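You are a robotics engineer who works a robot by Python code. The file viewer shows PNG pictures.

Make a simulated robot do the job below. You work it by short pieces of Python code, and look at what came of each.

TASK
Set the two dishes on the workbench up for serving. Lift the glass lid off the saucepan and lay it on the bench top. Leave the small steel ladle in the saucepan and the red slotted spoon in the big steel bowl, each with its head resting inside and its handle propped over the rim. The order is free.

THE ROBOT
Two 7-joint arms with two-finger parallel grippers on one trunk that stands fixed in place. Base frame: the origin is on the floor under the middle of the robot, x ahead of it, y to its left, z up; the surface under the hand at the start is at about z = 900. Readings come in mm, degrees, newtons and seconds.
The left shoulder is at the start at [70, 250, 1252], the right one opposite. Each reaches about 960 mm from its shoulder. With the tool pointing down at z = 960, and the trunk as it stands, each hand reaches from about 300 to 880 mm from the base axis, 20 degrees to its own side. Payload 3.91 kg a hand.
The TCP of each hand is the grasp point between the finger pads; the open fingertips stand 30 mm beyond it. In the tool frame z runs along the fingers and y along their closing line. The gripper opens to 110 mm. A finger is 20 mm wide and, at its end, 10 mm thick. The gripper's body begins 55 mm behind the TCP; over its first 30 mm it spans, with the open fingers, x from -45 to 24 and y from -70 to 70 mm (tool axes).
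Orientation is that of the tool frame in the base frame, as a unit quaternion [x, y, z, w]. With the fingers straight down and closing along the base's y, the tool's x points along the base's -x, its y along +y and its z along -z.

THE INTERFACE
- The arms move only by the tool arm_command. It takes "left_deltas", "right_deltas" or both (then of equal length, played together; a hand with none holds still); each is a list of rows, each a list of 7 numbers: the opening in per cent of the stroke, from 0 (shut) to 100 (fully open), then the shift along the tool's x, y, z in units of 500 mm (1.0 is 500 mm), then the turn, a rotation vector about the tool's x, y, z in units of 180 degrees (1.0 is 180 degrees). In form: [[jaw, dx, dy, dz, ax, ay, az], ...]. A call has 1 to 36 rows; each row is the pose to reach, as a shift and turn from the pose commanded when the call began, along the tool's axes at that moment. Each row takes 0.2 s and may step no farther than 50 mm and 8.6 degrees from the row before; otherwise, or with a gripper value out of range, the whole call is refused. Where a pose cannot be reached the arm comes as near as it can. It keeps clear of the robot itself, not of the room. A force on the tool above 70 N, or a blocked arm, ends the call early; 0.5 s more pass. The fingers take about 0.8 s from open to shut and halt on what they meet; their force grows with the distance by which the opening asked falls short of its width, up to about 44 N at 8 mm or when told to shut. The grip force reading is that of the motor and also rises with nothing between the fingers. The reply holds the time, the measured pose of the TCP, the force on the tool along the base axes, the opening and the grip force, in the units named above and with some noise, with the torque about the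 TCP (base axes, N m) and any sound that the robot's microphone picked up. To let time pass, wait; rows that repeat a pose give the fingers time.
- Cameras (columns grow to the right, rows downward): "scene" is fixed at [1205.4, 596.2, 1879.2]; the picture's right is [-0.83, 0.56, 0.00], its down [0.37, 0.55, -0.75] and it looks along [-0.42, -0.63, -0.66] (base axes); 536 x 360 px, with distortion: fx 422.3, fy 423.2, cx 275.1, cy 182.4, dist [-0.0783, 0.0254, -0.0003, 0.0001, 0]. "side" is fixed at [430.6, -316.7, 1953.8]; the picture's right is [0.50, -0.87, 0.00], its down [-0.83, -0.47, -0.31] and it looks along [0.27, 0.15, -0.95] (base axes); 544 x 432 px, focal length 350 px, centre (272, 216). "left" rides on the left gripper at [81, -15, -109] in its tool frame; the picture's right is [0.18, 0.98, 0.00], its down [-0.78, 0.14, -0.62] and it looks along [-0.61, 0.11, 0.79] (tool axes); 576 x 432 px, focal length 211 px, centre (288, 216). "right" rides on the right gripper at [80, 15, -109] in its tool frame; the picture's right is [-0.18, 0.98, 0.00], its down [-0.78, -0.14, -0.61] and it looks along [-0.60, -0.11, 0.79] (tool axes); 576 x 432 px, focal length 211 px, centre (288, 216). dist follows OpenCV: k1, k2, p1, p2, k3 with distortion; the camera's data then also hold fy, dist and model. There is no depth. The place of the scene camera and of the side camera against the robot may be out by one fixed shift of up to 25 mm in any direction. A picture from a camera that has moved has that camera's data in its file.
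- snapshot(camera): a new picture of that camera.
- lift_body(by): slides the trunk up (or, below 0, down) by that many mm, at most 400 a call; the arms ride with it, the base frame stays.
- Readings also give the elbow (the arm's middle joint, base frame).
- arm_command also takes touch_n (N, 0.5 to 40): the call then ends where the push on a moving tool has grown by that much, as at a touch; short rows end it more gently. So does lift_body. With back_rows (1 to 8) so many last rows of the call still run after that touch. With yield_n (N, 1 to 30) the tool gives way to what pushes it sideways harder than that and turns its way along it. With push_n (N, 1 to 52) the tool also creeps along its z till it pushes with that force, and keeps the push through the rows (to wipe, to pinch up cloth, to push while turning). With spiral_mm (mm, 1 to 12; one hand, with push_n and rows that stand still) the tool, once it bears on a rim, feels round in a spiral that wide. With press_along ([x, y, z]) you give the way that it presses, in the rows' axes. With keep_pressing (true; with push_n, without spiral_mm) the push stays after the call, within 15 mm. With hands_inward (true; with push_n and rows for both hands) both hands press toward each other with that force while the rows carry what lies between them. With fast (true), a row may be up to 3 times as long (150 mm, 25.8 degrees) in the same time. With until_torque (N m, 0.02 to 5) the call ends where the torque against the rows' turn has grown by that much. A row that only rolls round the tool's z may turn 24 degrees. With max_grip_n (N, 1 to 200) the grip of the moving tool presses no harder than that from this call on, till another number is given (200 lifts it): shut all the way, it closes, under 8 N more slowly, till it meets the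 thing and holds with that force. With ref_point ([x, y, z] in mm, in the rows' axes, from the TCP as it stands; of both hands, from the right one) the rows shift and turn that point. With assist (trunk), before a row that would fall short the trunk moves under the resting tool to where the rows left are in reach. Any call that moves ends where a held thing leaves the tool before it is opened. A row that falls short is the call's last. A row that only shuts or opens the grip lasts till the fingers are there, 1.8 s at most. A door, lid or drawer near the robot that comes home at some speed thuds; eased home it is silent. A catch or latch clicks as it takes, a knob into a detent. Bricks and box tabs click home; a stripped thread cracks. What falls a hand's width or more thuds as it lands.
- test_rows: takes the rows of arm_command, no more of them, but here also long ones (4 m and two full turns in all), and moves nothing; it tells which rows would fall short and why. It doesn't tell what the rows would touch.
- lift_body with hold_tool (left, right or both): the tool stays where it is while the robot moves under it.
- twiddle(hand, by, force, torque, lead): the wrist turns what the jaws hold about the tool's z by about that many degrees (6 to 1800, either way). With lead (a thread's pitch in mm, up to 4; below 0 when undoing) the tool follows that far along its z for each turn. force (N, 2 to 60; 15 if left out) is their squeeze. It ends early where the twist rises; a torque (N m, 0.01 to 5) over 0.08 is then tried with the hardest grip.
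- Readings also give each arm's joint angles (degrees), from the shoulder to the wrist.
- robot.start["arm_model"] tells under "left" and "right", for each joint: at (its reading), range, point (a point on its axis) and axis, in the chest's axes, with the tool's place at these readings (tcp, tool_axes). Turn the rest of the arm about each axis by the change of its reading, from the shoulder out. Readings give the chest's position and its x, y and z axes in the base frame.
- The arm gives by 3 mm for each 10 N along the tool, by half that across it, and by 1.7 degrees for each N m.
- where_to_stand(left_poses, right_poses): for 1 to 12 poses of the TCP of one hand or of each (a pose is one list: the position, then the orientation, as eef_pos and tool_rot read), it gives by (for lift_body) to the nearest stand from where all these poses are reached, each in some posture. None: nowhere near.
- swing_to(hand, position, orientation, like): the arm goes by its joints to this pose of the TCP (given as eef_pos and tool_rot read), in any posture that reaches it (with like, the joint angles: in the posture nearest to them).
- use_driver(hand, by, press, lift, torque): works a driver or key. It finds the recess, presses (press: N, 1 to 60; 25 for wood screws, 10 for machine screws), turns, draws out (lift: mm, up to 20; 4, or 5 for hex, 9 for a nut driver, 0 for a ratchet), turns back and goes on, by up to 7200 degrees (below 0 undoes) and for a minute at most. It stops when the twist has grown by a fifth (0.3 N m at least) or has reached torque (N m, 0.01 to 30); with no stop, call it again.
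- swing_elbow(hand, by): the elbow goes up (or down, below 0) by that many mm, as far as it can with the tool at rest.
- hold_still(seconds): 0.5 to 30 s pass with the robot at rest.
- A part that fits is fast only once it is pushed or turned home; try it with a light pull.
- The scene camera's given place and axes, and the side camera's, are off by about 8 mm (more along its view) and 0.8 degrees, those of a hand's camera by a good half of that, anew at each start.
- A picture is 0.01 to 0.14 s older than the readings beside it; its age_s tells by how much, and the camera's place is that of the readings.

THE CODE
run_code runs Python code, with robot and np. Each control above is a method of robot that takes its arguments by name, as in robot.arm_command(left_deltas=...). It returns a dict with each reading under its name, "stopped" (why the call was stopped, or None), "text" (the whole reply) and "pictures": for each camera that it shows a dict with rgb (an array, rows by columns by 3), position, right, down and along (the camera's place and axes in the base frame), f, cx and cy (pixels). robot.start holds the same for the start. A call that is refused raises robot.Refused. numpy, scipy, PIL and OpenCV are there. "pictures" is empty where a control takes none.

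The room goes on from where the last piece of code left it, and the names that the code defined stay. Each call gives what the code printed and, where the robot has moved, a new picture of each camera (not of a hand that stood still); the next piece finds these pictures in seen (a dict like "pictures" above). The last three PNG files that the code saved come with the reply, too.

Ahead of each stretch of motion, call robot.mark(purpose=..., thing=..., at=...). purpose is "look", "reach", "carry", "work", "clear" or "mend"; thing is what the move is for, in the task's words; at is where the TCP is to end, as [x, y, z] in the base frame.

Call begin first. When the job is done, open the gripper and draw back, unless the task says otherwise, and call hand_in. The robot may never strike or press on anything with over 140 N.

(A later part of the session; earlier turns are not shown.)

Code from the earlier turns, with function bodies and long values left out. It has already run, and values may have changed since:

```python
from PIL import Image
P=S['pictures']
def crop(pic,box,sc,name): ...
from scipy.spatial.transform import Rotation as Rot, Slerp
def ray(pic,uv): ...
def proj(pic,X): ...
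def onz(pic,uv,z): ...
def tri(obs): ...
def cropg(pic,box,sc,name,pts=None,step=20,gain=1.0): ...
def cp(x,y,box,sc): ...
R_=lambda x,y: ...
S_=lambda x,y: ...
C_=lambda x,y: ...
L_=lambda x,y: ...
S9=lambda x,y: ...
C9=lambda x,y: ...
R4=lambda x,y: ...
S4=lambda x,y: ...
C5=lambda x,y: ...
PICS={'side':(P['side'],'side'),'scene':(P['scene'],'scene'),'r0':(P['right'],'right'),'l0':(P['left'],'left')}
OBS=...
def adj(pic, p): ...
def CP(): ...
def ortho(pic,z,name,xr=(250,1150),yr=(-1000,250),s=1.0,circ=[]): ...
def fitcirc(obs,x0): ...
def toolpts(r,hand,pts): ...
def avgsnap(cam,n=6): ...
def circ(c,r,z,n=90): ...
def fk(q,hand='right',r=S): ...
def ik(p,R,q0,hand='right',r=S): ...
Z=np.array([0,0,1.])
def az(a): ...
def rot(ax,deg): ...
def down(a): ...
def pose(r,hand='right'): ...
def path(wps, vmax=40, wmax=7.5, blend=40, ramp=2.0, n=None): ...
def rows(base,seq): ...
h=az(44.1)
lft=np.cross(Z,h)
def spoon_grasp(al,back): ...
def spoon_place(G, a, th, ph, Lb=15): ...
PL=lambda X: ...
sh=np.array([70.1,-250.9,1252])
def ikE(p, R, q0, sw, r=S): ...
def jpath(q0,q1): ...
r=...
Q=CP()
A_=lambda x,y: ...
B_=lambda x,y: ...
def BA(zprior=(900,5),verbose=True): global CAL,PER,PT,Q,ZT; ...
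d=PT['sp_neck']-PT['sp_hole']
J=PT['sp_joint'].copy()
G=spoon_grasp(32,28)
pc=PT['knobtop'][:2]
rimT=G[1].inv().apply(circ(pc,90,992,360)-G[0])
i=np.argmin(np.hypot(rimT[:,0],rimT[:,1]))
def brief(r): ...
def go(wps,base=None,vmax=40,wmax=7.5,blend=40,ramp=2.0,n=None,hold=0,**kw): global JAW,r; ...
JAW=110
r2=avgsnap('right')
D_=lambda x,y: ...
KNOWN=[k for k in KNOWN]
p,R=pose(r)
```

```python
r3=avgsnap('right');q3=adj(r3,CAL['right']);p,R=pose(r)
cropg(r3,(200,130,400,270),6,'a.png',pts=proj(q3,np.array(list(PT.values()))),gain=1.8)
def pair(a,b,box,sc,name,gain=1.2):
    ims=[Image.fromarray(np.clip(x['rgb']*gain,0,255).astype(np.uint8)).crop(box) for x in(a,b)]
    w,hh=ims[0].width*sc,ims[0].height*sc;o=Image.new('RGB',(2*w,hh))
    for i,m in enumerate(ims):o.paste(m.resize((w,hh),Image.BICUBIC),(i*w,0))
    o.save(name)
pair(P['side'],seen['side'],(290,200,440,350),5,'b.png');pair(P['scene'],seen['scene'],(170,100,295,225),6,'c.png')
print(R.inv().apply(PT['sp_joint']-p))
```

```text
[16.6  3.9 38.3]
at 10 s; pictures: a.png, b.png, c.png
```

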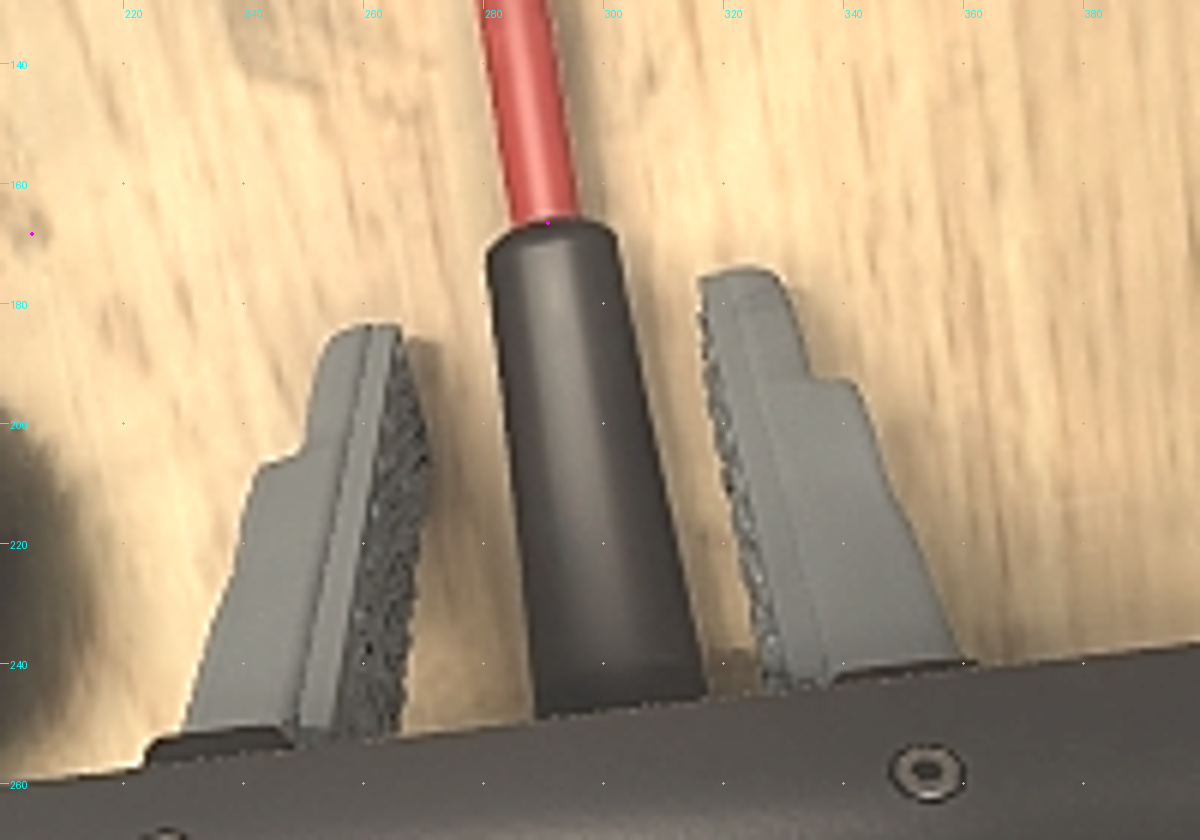

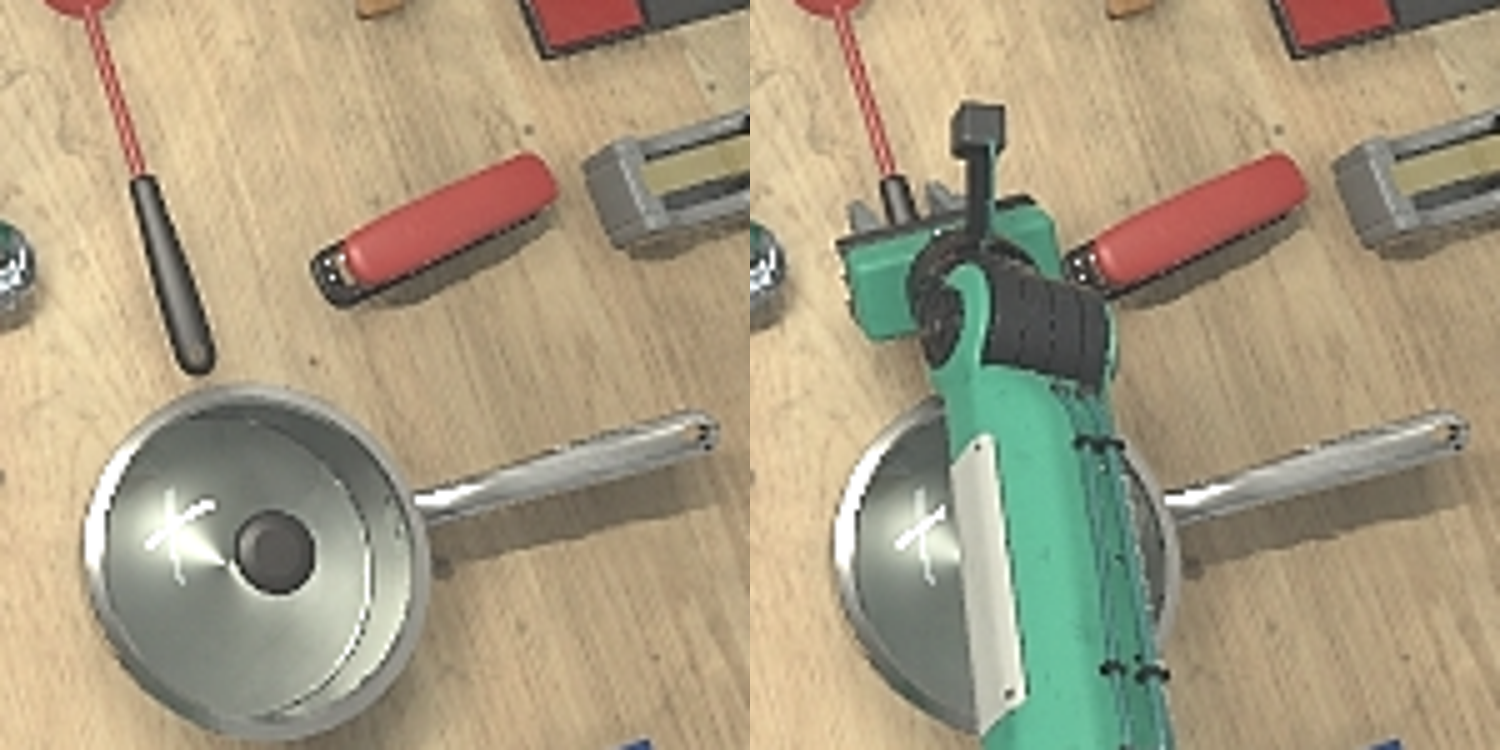

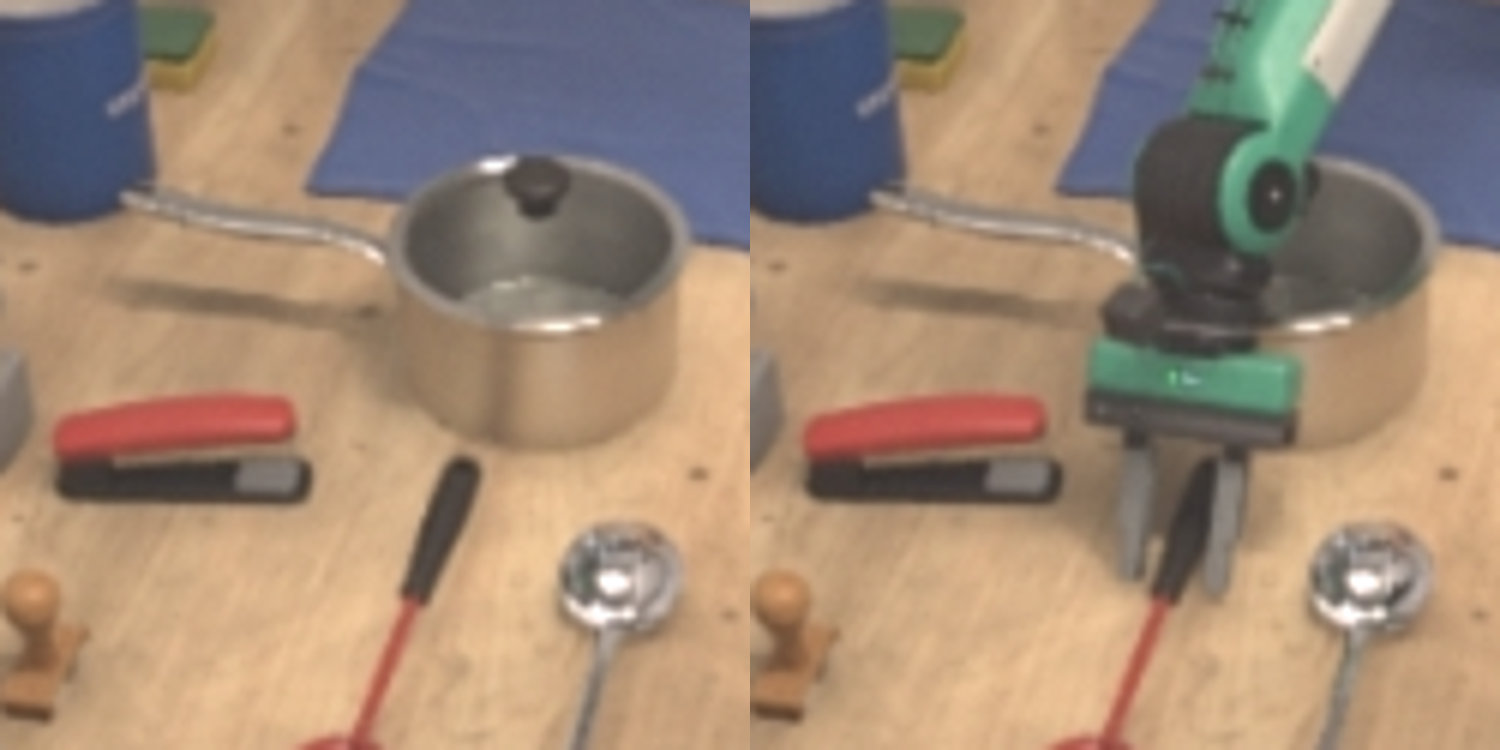

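```python
robot.mark(purpose="reach",thing="red slotted spoon",at=[717.1,-344.0,931.0])
r=robot.arm_command(right_deltas=rows((p,R),[(p+R.apply([0,3.8,0])+Z*0.4,R,30),(p+R.apply([0,3.8,0])+Z*0.4,R,0),(p+R.apply([0,3.8,0])+Z*0.4,R,0)]),max_grip_n=36)
JAW=0;brief(r);Gs=pose(r)
r4=avgsnap('right',4)
cropg(r4,(200,0,400,270),4,'a.png',pts=proj(adj(r4,CAL['right']),np.array(list(PT.values()))),gain=1.8)
```

```text
time_s: 11.8
right_eef_pos: [717.7, -343.7, 931.3]
right_tool_rot: [0.89, 0.361, 0.255, -0.108]
right_wrist_force: [0.4, 0.0, -0.1]
right_mean force: [0.05, -0.03, 0.66]
right_moment: [-0.01, 0.05, -0.01]
right_grip_width: 20.1
right_finger_force: 34.1
right_joint angles: [94.9, 50.2, -122.6, 80.3, 116.2, -32.4, 150.7]
right_elbow: [337.7, -544.3, 1265.9]
right joints allow a turn about the tool's z of: [40.0, -320.0]
chest position: [5.9, -1.9, 1252.9]
at 12 s; pictures: scene, right, side, a.png
```

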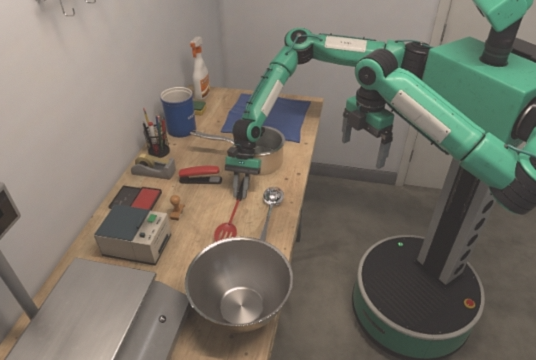

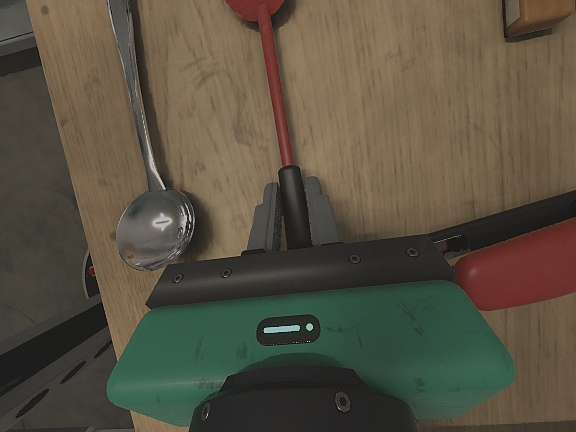

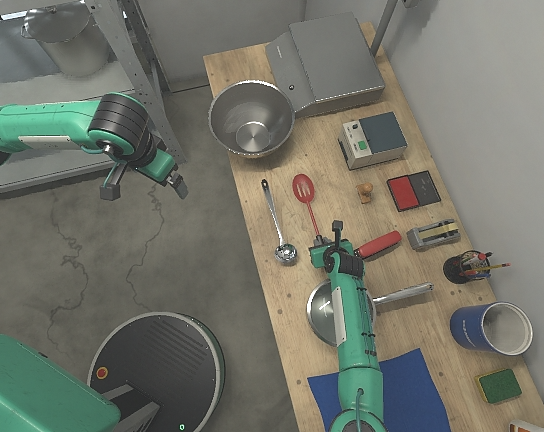

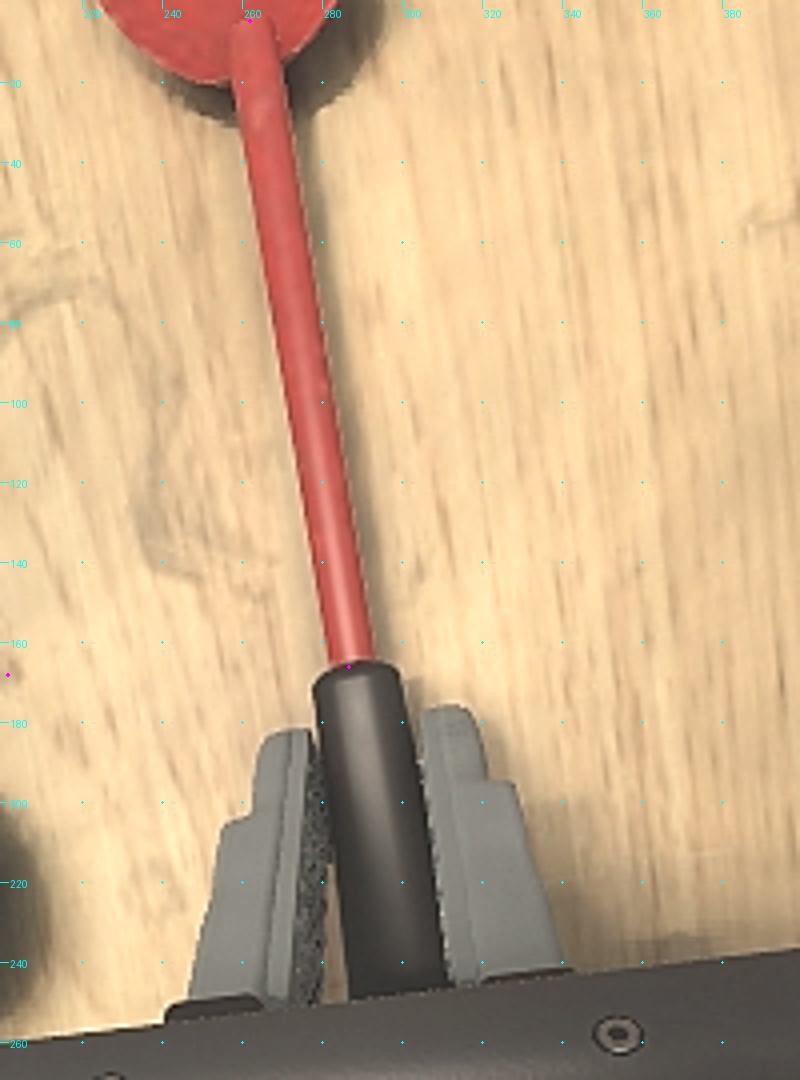

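```python
BA((899.5,0.5),False)
def refit():
    lid=fitcirc([(Q['side'],S_(*p)) for p in [(181,250),(340,83),(531,270),(370,440),(230,130),(480,141),(235,385),(490,385)]]+[(Q['r0'],R_(*p)) for p in [(892,660),(1085,496),(1234,630),(1045,812),(950,545),(1190,535),(930,765)]]+[(Q['scene'],C_(*p)) for p in [(731,492),(1087,490),(915,600)]],[567,-463,1000,90])
    bowl=fitcirc([(Q['side'],S4(*p)) for p in [(73,235),(250,80),(424,225),(245,382),(122,128),(372,122),(122,337),(372,335)]]+[(Q['scene'],C5(*p)) for p in [(224,970),(500,735),(767,950),(500,1184),(300,810),(690,795),(300,1122),(690,1110)]]+[(Q['r0'],R4(*p)) for p in [(1349,620),(1250,558),(1060,800)]],[940,30,1040,130])
    return lid[0],bowl[0]
lid,bowl=refit();print(lid,bowl,{n:PT[n] for n in('sp_tip','sp_neck','sp_joint','sp_hole','bowlbot','knobtop','panbot')})
SPT={n:Gs[1].inv().apply(PT[n]-Gs[0]) for n in('sp_tip','sp_neck','sp_joint','sp_hole')}
robot.mark(purpose="carry",thing="red slotted spoon",at=[839.,-56.,1058.])
go([(Gs[0]+Z*100+h*25,Gs[1],0)],vmax=30)
r5=avgsnap('right',4);sp=toolpts(r,'right',list(SPT.values()))
cropg(r5,(200,0,400,270),4,'a.png',pts=proj(adj(r5,CAL['right']),sp),gain=1.8)
sd=avgsnap('side',3);cropg(sd,(240,120,380,280),6,'b.png',pts=proj(Q['side'],sp))
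sc=avgsnap('scene',3);cropg(sc,(180,120,300,260),6,'c.png',pts=proj(Q['scene'],sp))
```

```text
{'side': [5.49, 7.47, 22.96, -0.2, 0.66, -0.17], 'scene': [-16.01, 6.4, 20.19, 0.03, 0.49, -0.01], 'right': [-3.32, -0.16, -7.76, 0.02, 0.16, -0.14], 'left': [-2.13, 2.35, 0.21, -0.31, -0.14, -0.49], 'r0': [0.01, 0.0, -0.1, -0.0, 0.02, -0.02], 'l0': [-0.06, 0.07, 0.01, -0.02, -0.01, -0.02], 'r1': [0.06, 0.14, -0.04, -0.01, 0.03, 0.02], 'r2': [-0.16, -0.15, -0.01, 0.01, -0.04, -0.01]} 899.3901590595273
[ 565.9 -465.4  993.2   89.8] [ 936.3   21.6 1022.5  131. ] {'sp_tip': array([ 887.7, -178.5,  919. ]), 'sp_neck': array([ 822.7, -240.8,  911.8]), 'sp_joint': array([ 741.6, -320.2,  908.4]), 'sp_hole': array([ 661.8, -397.5,  911.9]), 'bowlbot': array([937.5,  23. , 903.5]), 'knobtop': array([ 565.9, -466.1, 1039.2]), 'panbot': array([ 564.8, -466.4,  911.2])}
6 rows
time_s: 13.2
right_eef_pos: [735.8, -327.3, 1029.6]
right_tool_rot: [0.891, 0.36, 0.255, -0.106]
right_wrist_force: [0.8, -0.2, -1.3]
right_moment: [-0.03, 0.05, -0.02]
right_grip_width: 20.1
right_finger_force: 34.5
right_joint angles: [104.4, 49.3, -121.9, 81.5, 116.7, -40.8, 155.3]
right_elbow: [336.8, -544.8, 1307.5]
right joints allow a turn about the tool's z of: [30.0, -330.0]
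chest position: [5.8, -1.8, 1252.7]
err [ 0.1 -1.  -1.7] [-0.2 -0.  -0.2]
at 13 s; pictures: scene, right, side, a.png, b.png, c.png
```

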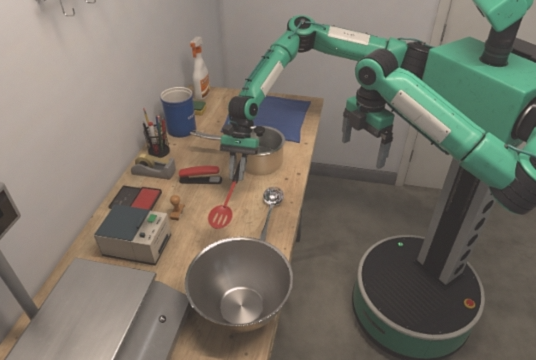

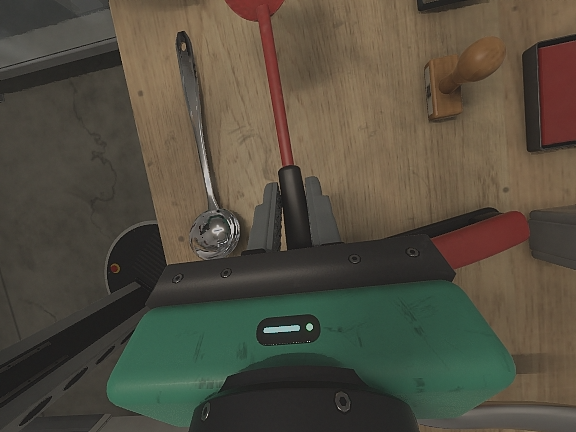

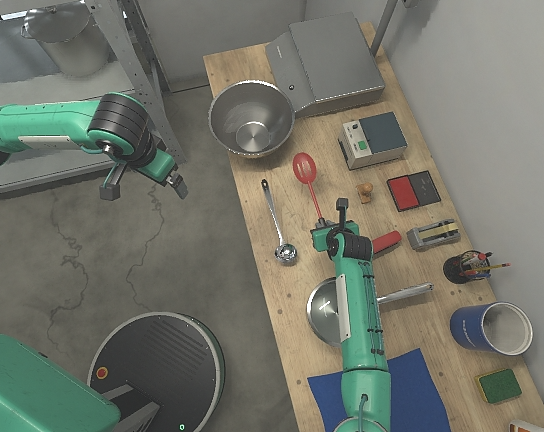

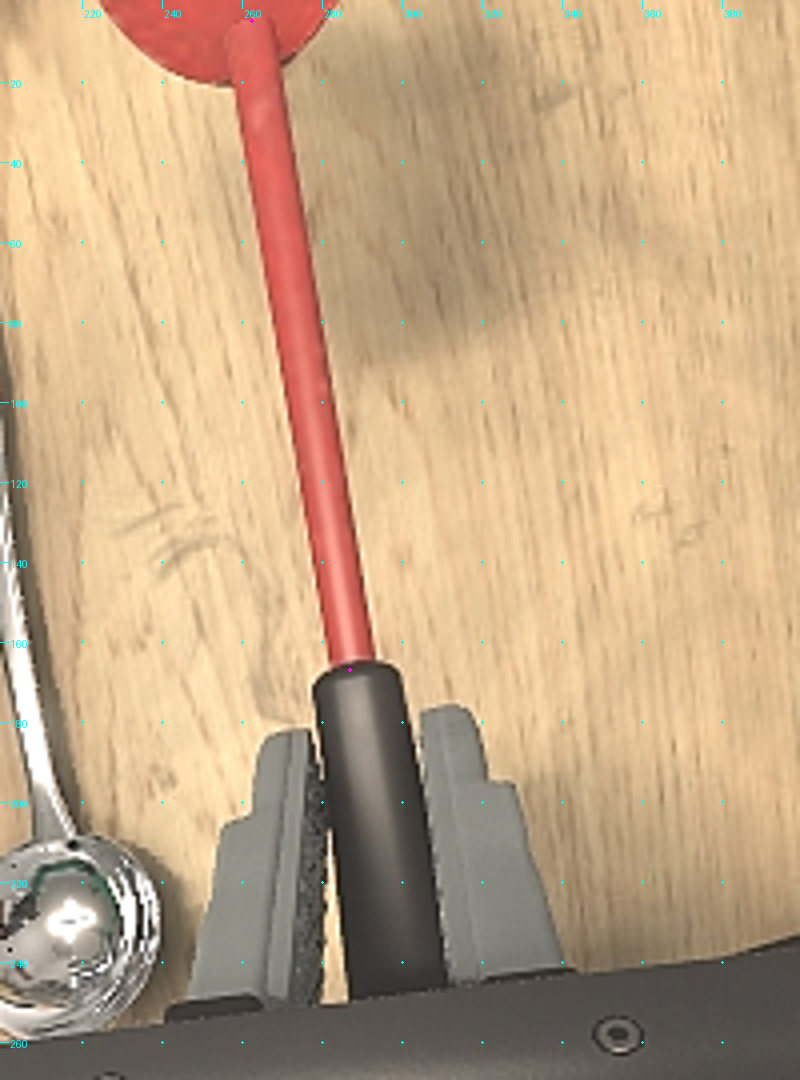

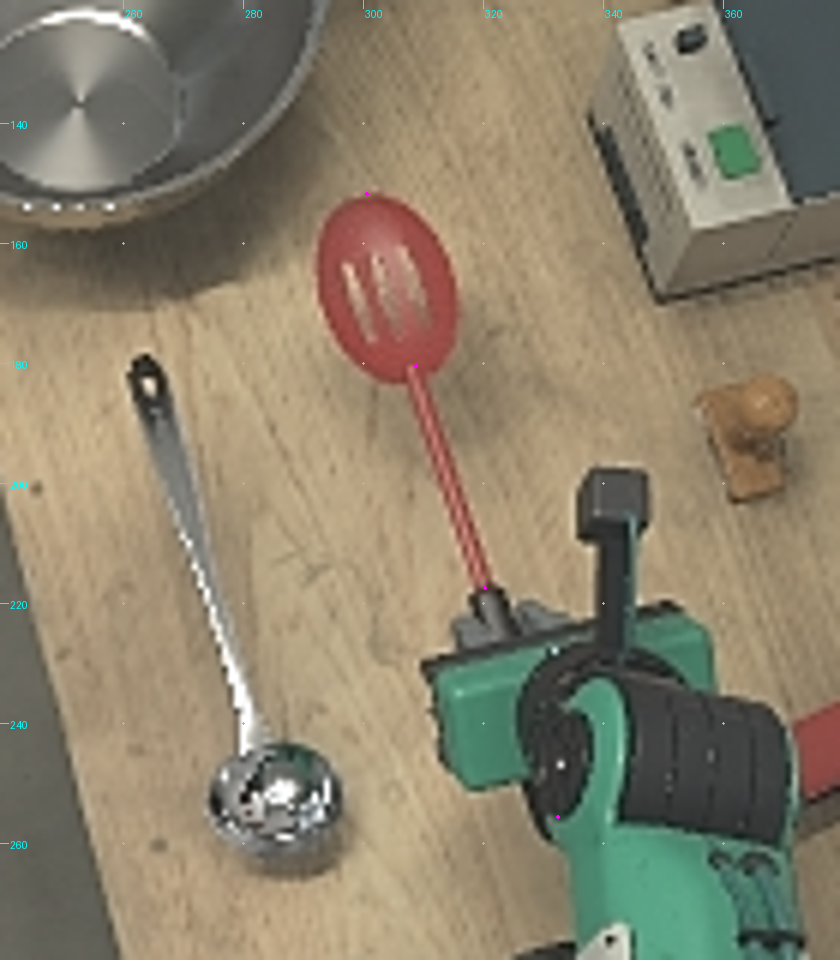

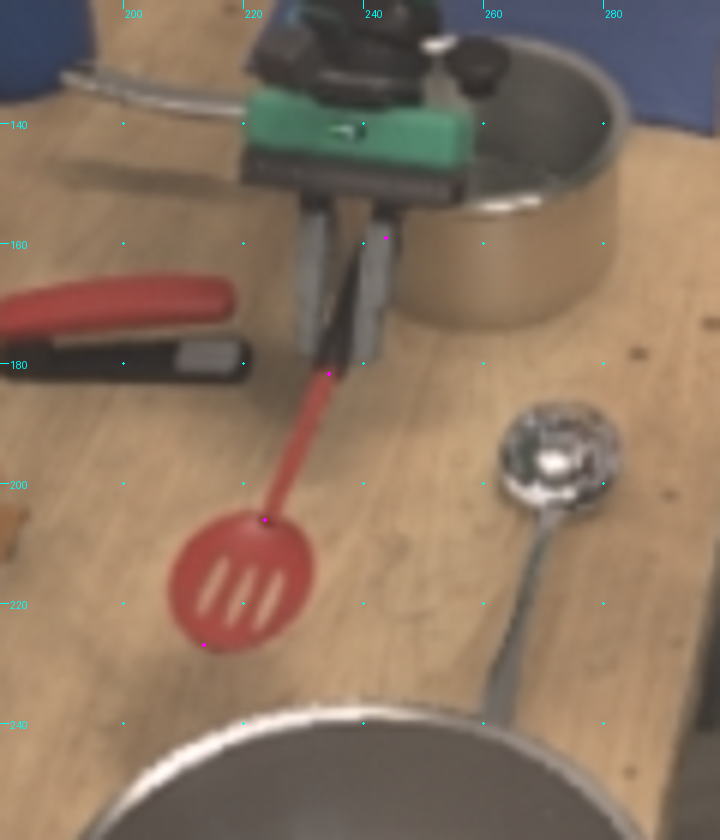

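```python
PICS_EXTRA={'r3':r3,'r4':r4,'r5':r5}
J=PT['sp_joint'].copy();J[2]=ZT
# spoon model (as it lay on the bench)
hp=[]
for a in np.linspace(0,2*np.pi,36,endpoint=False):
    for rr in np.linspace(0,1,8):
        s_=155.5+48.5*rr*np.cos(a);hp.append([s_,35*rr*np.sin(a),13+(s_-155.5)*11/97-12.5*(1-rr**2)-0.5])
head=np.array(hp)
hand_=np.array([[s_,(9+min(-s_,70)*3/70)*np.cos(a),6.5+(5+min(-s_,70)*1.5/70)*np.sin(a)] for s_ in np.arange(-120,1,2) for a in np.linspace(0,2*np.pi,16,endpoint=False)]+[[s_,0,3.5] for s_ in range(0,108,3)])
W=lambda m:J+m@np.array([h,lft,Z]);toT=lambda X:Gs[1].inv().apply(X-Gs[0])
headT=toT(W(head));handT=toT(W(hand_))
def fingers(w):return np.array([[x,sg*(w/2+y),z] for x in(-10,-5,0,5,10) for y in(0,5,10) for sg in(-1,1) for z in(30,25,20,10,0)],float)
bc=np.array([937,22.5])
prof=np.array([[0,902.5],[56,902.5],[72,913.5],[86,927.5],[105,957.5],[117,992],[123,1020],[124.5,1022.5],[129,1022.5],[131,1020]])
def sdprof(X,c,prof):
    q=np.c_[np.hypot(X[:,0]-c[0],X[:,1]-c[1]),X[:,2]];D=[]
    for a,b in zip(prof[:-1],prof[1:]):
        t=np.clip((q-a)@(b-a)/((b-a)@(b-a)),0,1);D.append(np.linalg.norm(q-a-np.outer(t,b-a),axis=1))
    D=np.min(D,0);ins=(q[:,0]<prof[-1,0])&(q[:,1]<np.interp(q[:,0],prof[:,0],prof[:,1]))
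    return round(float(np.min(np.where(ins,-D,D))),1)
def spoon_place(G,a,th,ph,Lb=15):
    hh=az(a);rim=np.r_[bc,1022.5]-124*hh
    T=rot(Z,a-44.1)*rot(lft,th)*rot(h,-ph);ref=J-h*Lb+Z*0.5
    f=lambda X:rim+T.apply(X-ref)
    return (f(G[0]),T*G[1]),f
cl=lambda p,R,w=20:[sdprof(p+R.apply(m),bc,prof) for m in(headT,handT,fingers(w))]
for th,ph,Lb in[(30,18,18),(31,18,15),(31,18,18),(32,18,15),(32,20,13),(33,20,12),(33,18,10),(34,20,8)]:
    Pl,f=spoon_place(Gs,43,th,ph,Lb);t=f(PT['sp_tip'])
    print(th,ph,Lb,Pl[0],'reach',np.linalg.norm(Pl[0]+Pl[1].apply([0,0,-190])-sh).round(1),cl(*Pl),cl(*Pl,34)[2],'tip',np.hypot(*(t[:2]-bc)).round(),t[2].round())
Pl,f=spoon_place(Gs,43,32,19,14)
p,R=pose(r);sl=Slerp([0,1],Rot.concatenate([R,Pl[1]]))
wps=[(p+[8,40,75],sl(0.1),0),(Pl[0]-az(50)*75+Z*75,sl(0.65),0),(Pl[0]+Z*14-az(43)*5,Pl[1],0)]
seq=path([(p,R,0)]+wps,vmax=30,blend=60)
for a,b,_ in seq:print(a,cl(a,b))
print(robot.test_rows(right_deltas=rows((p,R),seq+[(*Pl,0)]))['text'])
```

```text
30 18 18 [ 841.   -54.1 1056.2] reach 764.0 [5.2, 0.2, -0.5] -2.3 tip 77.0 927.0
31 18 15 [ 839.5  -55.4 1057.7] reach 765.1 [6.8, 0.4, 1.1] -0.7 tip 73.0 926.0
31 18 18 [ 841.4  -53.7 1056.2] reach 767.4 [3.9, 0.2, -0.5] -2.3 tip 75.0 924.0
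32 18 15 [ 840.   -55.  1057.7] reach 768.5 [5.7, 0.4, 1.1] -0.8 tip 71.0 922.0
32 20 13 [ 837.9  -55.5 1058.5] reach 763.2 [7.4, 0.3, 1.4] -0.5 tip 69.0 923.0
33 20 12 [ 837.8  -55.7 1059. ] reach 765.9 [6.8, 0.1, 2.0] 0.0 tip 67.0 920.0
33 18 10 [ 837.4  -57.5 1060.4] reach 768.1 [8.9, 0.4, 3.7] 1.8 tip 65.0 921.0
34 20 8 [ 835.8  -57.5 1061.3] reach 766.3 [8.9, 0.2, 3.9] 2.0 tip 62.0 919.0
[ 736.4 -324.1 1035.7] [48.7, 139.8, 240.8]
[ 738.4 -314.3 1054. ] [41.5, 129.8, 232.2]
[ 741.1 -301.  1077.8] [41.8, 119.4, 222.6]
[ 744.9 -284.5 1097. ] [44.7, 108.8, 211.8]
[ 750.5 -262.4 1107.7] [39.4, 92.1, 195.0]
[ 757.5 -236.4 1112.9] [31.4, 71.4, 174.3]
[ 764.6 -209.9 1117.2] [27.9, 52.4, 154.0]
[ 771.7 -183.4 1121.5] [31.0, 39.9, 135.4]
[ 778.9 -157.  1125.8] [39.5, 38.3, 119.0]
[ 786.5 -131.3 1128.3] [49.2, 42.1, 103.9]
[ 796.3 -109.2 1123. ] [57.6, 39.7, 86.1]
[ 808.6  -91.2 1108.5] [67.2, 30.1, 62.6]
[ 821.9  -74.9 1090.4] [48.7, 19.8, 37.1]
[ 831.9  -62.7 1076.7] [27.4, 11.8, 19.9]
[ 835.3  -58.7 1072.1] [19.9, 9.6, 15.1]
every row is in reach
at 13 s; pictures: scene, side
```

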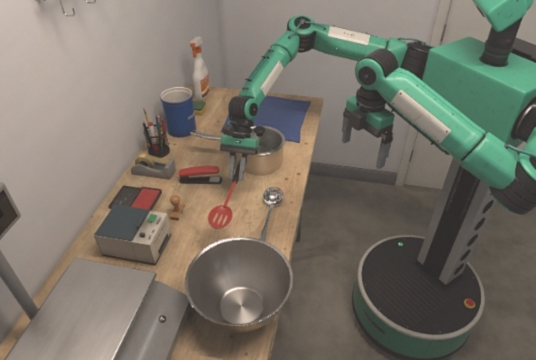

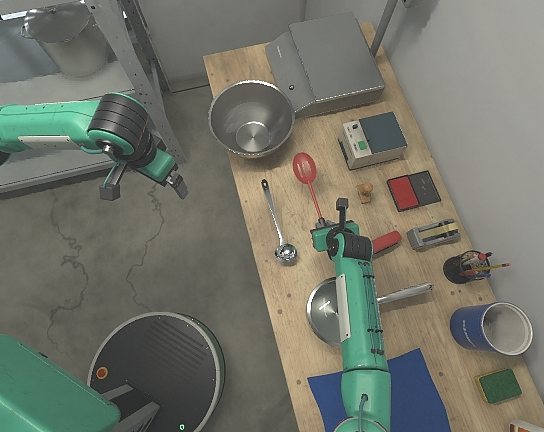

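```python
Pl,f=spoon_place(Gs,44,32,21,16);print(np.linalg.norm(Pl[0]+Pl[1].apply([0,0,-190])-sh),cl(*Pl),cl(*Pl,34))
sl=Slerp([0,1],Rot.concatenate([R,Pl[1]]))
wps=[(p+[8,40,75],sl(0.1),0),(Pl[0]-az(50)*75+Z*75,sl(0.65),0),(Pl[0]+Z*14-az(44)*4,Pl[1],0)]
t=robot.test_rows(right_deltas=rows((p,R),path([(p,R,0)]+wps,vmax=30,blend=60)+[(*Pl,0)]))['text'];print(t)
assert t.startswith('every')
robot.mark(purpose="carry",thing="red slotted spoon",at=[float(v) for v in Pl[0]])
go(wps,vmax=30,blend=60)
r6=avgsnap('right',4);sp=np.r_[toolpts(r,'right',list(SPT.values())),circ(bc,124,1022.5),circ(bc,57,902.5)]
cropg(r6,(60,0,520,270),3,'a.png',pts=proj(adj(r6,CAL['right']),sp),gain=1.8)
sd=avgsnap('side',3);cropg(sd,(180,50,320,190),6,'b.png',pts=proj(Q['side'],sp))
sc=avgsnap('scene',3);cropg(sc,(170,160,330,340),6,'c.png',pts=proj(Q['scene'],sp))
```

```text
763.5928130852213 [4.5, -0.1, -0.3] [4.5, -0.1, -2.4]
every row is in reach
15 rows
time_s: 17.4
right_eef_pos: [838.1, -57.2, 1072.1]
right_tool_rot: [0.876, 0.458, 0.055, 0.141]
right_wrist_force: [-0.2, -0.3, -0.3]
right_moment: [-0.01, 0.03, 0.02]
right_grip_width: 20.1
right_finger_force: 33.9
right_joint angles: [99.2, -6.2, -126.1, 29.9, 109.9, -75.3, 158.4]
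right_elbow: [461.7, -188.9, 1304.0]
right joints allow a turn about the tool's z of: [10.0, -330.0]
chest position: [6.0, 1.0, 1252.7]
err [0.3 0.8 1.4] [-0.3  0.1  0. ]
at 17 s; pictures: scene, right, side, a.png, b.png, c.png
```

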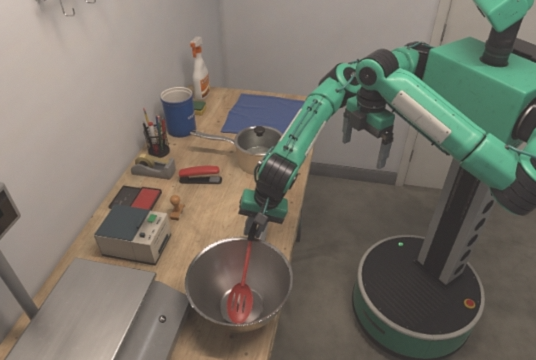

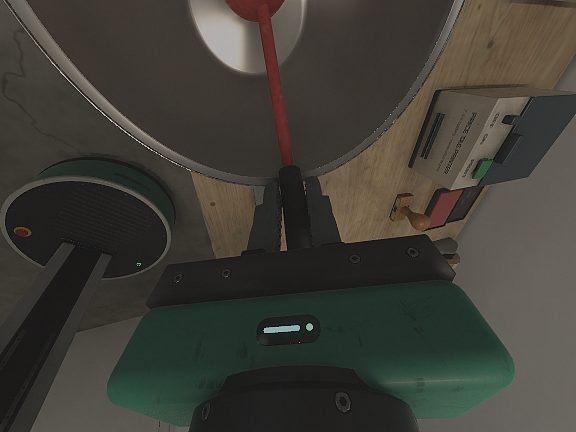

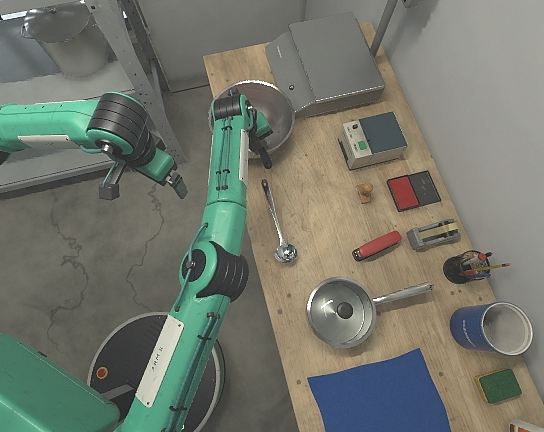

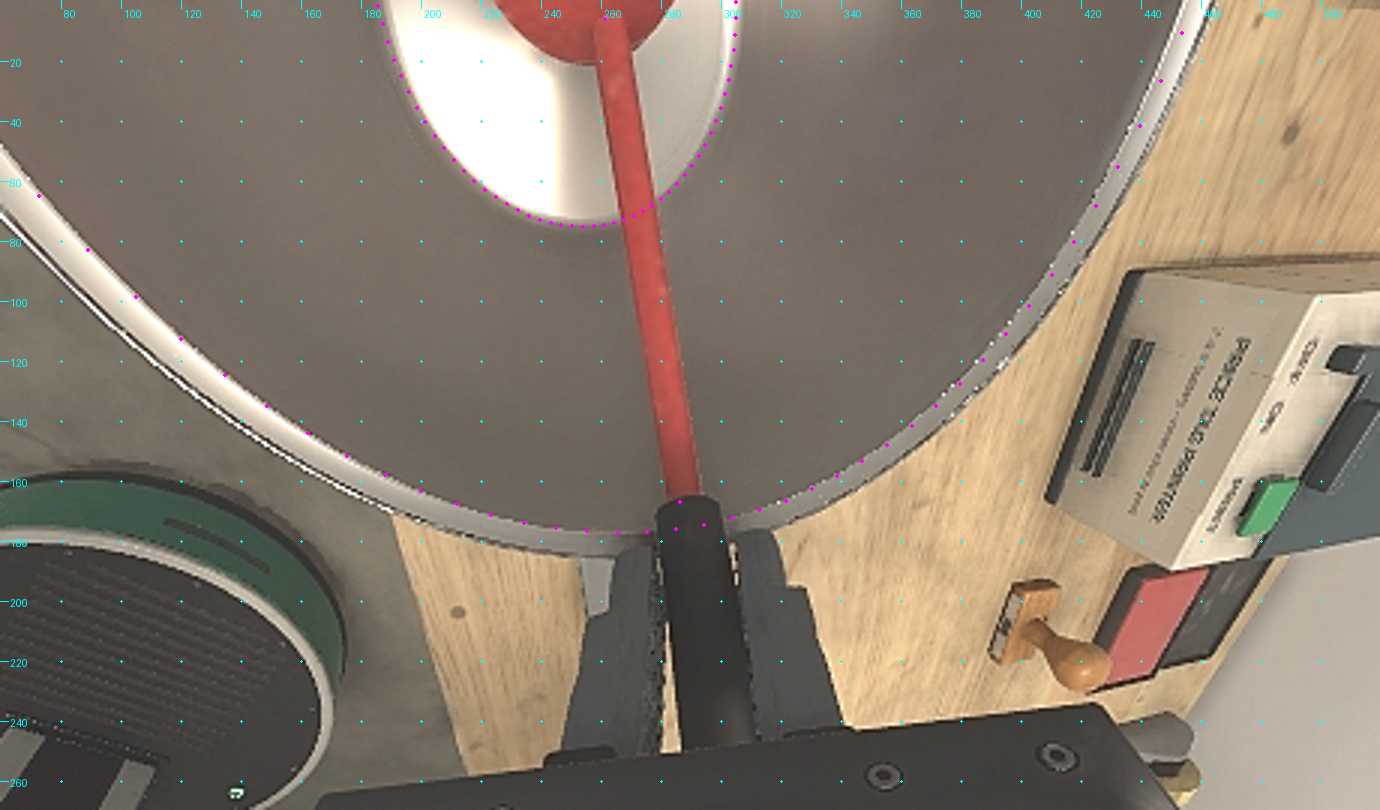

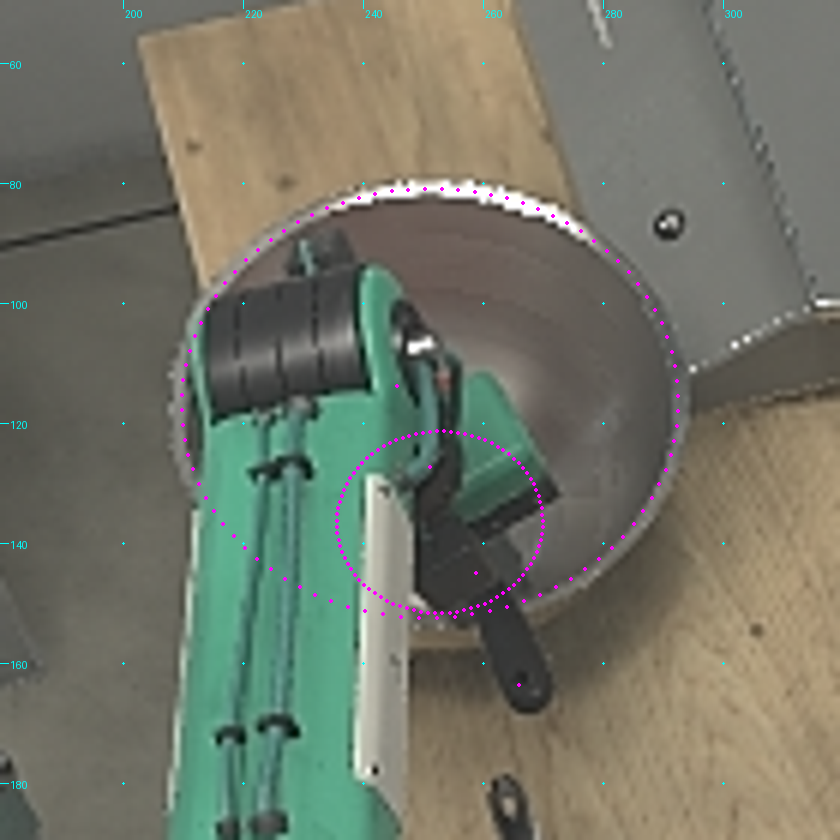

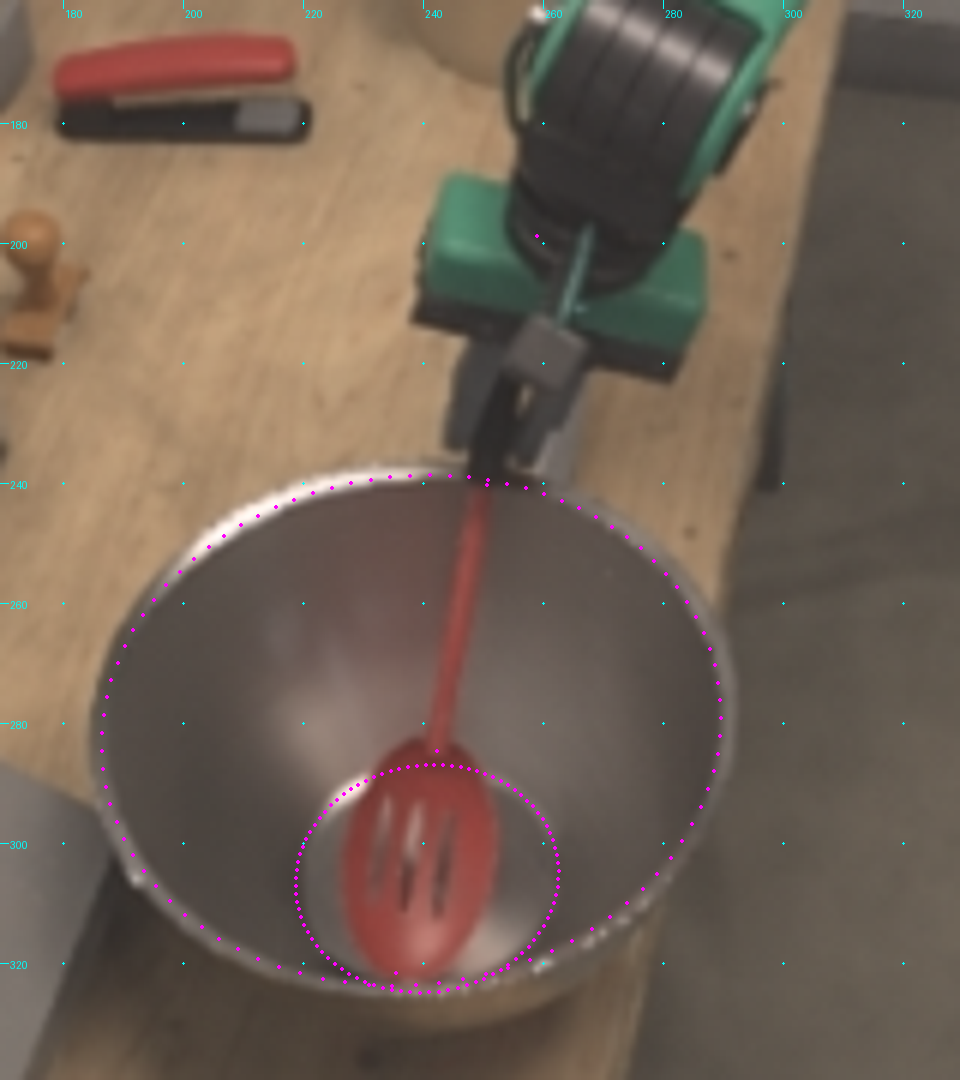

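```python
robot.mark(purpose="carry",thing="red slotted spoon",at=[float(v) for v in Pl[0]])
go([(Pl[0]-Z*1.5+az(44)*1,Pl[1],0)],vmax=2,ramp=0.01,touch_n=2)
print(cl(*pose(r)))
r7=avgsnap('right',4);sp=np.r_[toolpts(r,'right',list(SPT.values())),circ(bc,124,1022.5),circ(bc,57,902.5)]
cropg(r7,(60,0,520,270),3,'a.png',pts=proj(adj(r7,CAL['right']),sp),gain=1.8)
sc=avgsnap('scene',3);cropg(sc,(170,160,330,340),6,'c.png',pts=proj(Q['scene'],sp))
```

```text
10 rows
time_s: 19.6
right_eef_pos: [839.4, -55.1, 1061.6]
right_tool_rot: [0.876, 0.457, 0.06, 0.141]
right_wrist_force: [0.3, -0.6, 0.7]
right_moment: [-0.03, 0.03, -0.02]
right_grip_width: 20.1
right_finger_force: 34.9
right_joint angles: [98.1, -6.5, -125.7, 29.1, 109.3, -74.6, 158.5]
right_elbow: [462.2, -188.8, 1295.9]
right joints allow a turn about the tool's z of: [10.0, -330.0]
chest position: [6.0, 1.1, 1252.7]
stopped in row 8 (right hand): the force on the tool changed by as much as was asked; the commanded pose now lies on the row's line, as far along as the tool got
err [-2.  -0.6  6.4] [-0.1 -0.4 -0. ]
[8.7, 3.7, 4.4]
at 20 s; pictures: scene, right, side, a.png, c.png
```

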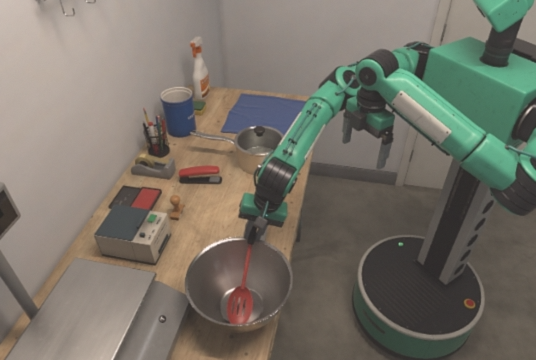

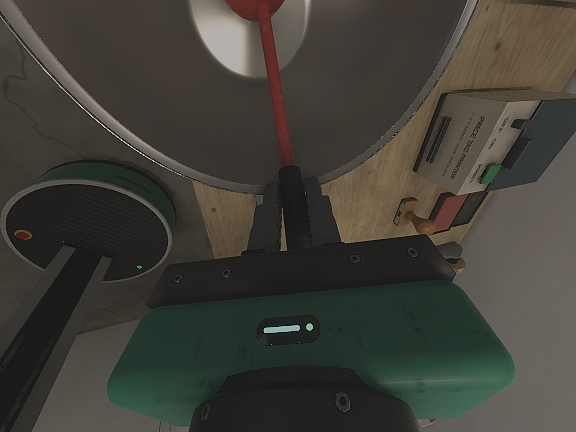

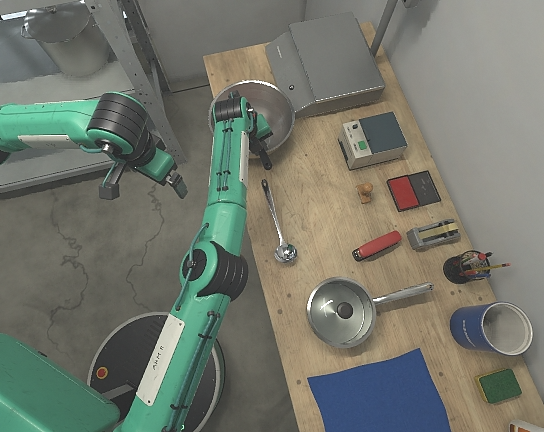

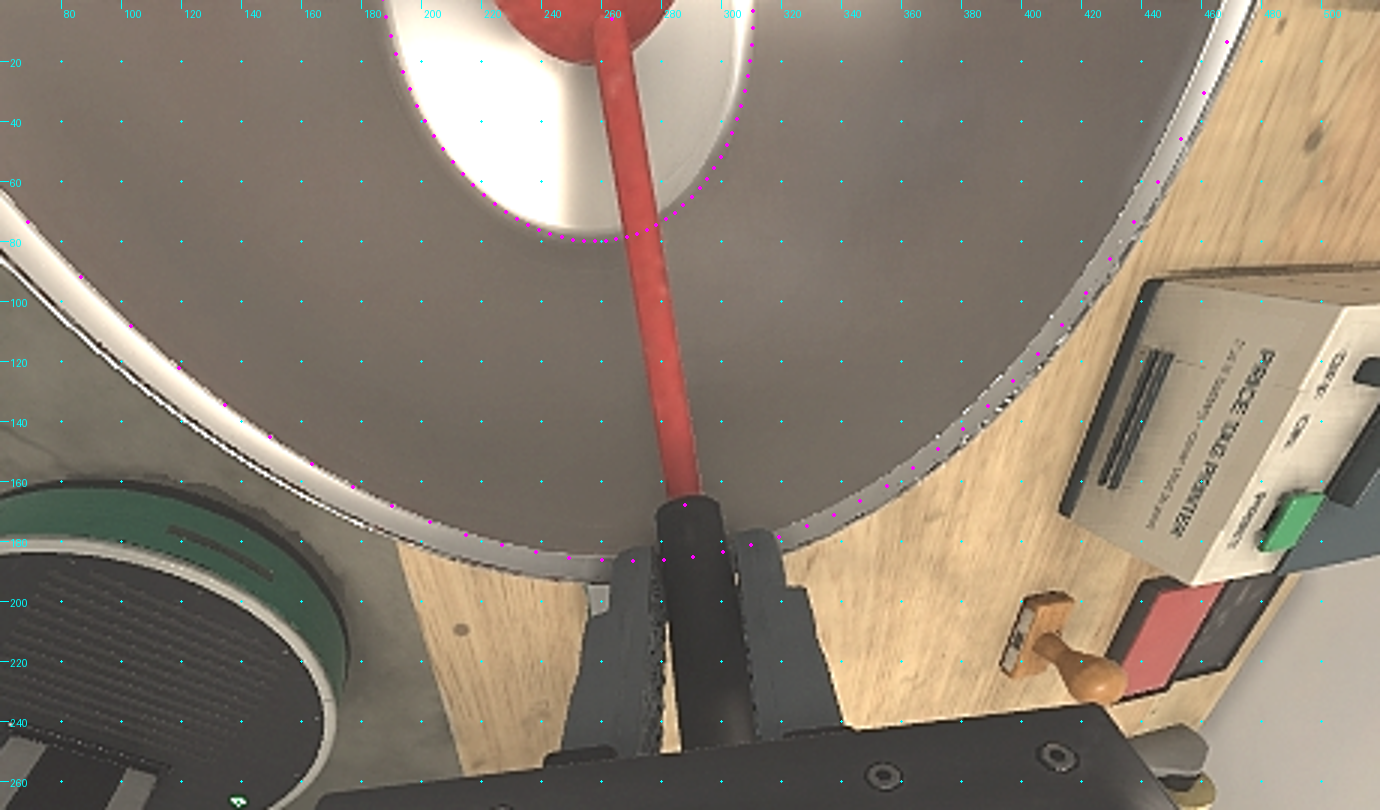

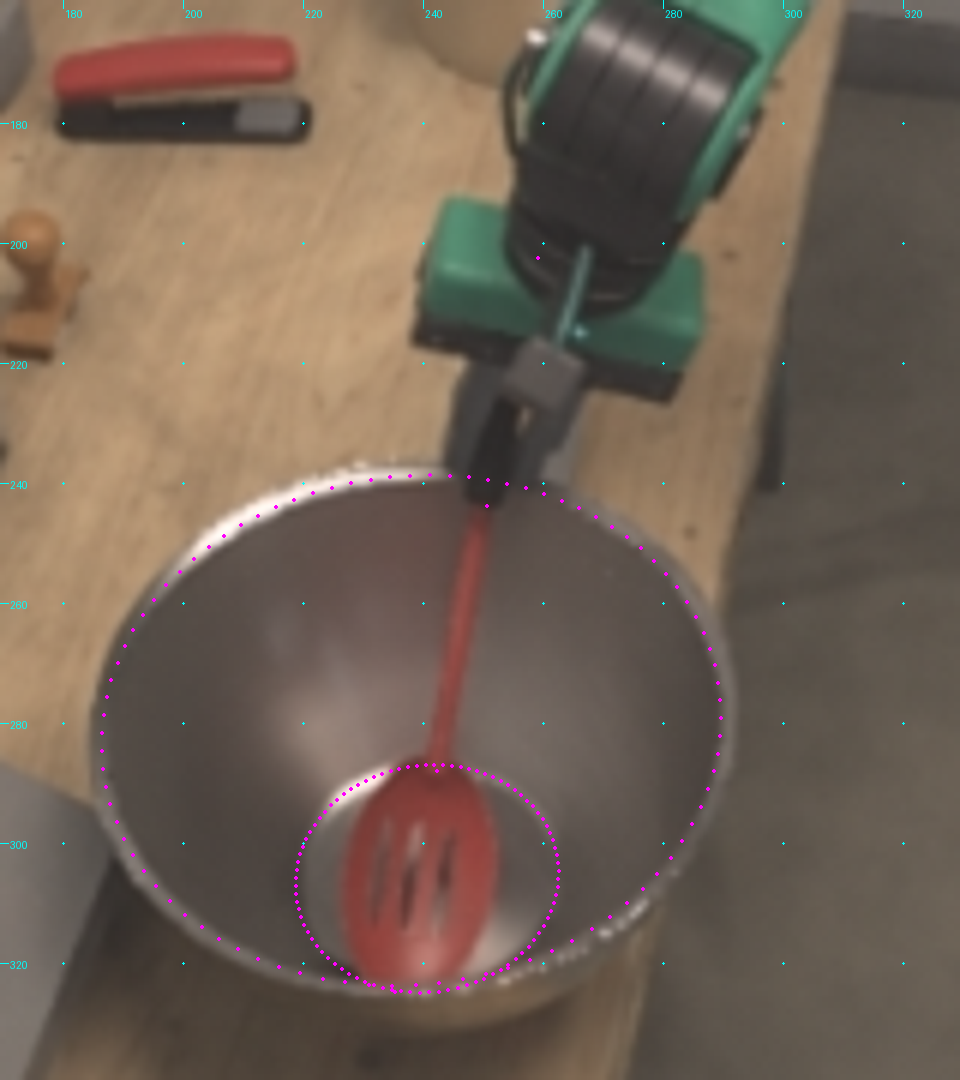

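```python
p,R=pose(r)
robot.mark(purpose="clear",thing="red slotted spoon",at=[float(v) for v in p+R.apply([0,0,-45])])
a=p+R.apply([0,1.5,-0.5])
r=robot.arm_command(right_deltas=rows((p,R),[(p,R,25),(a,R,33),(a,R,33),(a+R.apply([0,0,-6]),R,36),(a+R.apply([0,0,-22]),R,42),(a+R.apply([0,0,-45]),R,48)]));JAW=48;brief(r)
r8=avgsnap('right',4);sp=np.r_[circ(bc,124,1022.5),circ(bc,57,902.5)]
cropg(r8,(60,0,520,270),3,'a.png',pts=proj(adj(r8,CAL['right']),sp),gain=1.8)
sc=avgsnap('scene',3);cropg(sc,(170,160,330,340),6,'c.png',pts=proj(Q['scene'],sp))
```

```text
time_s: 21.4
right_eef_pos: [828.7, -48.6, 1105.4]
right_tool_rot: [0.876, 0.458, 0.06, 0.136]
right_wrist_force: [0.2, 0.2, 0.4]
right_moment: [-0.02, 0.0, 0.0]
right_grip_width: 47.9
right_finger_force: 0.0
right_joint angles: [102.4, -4.9, -123.3, 33.8, 108.9, -77.4, 160.4]
right_elbow: [459.2, -198.5, 1327.3]
right joints allow a turn about the tool's z of: [10.0, -330.0]
chest position: [6.1, 1.1, 1252.6]
at 21 s; pictures: scene, right, side, a.png, c.png
```

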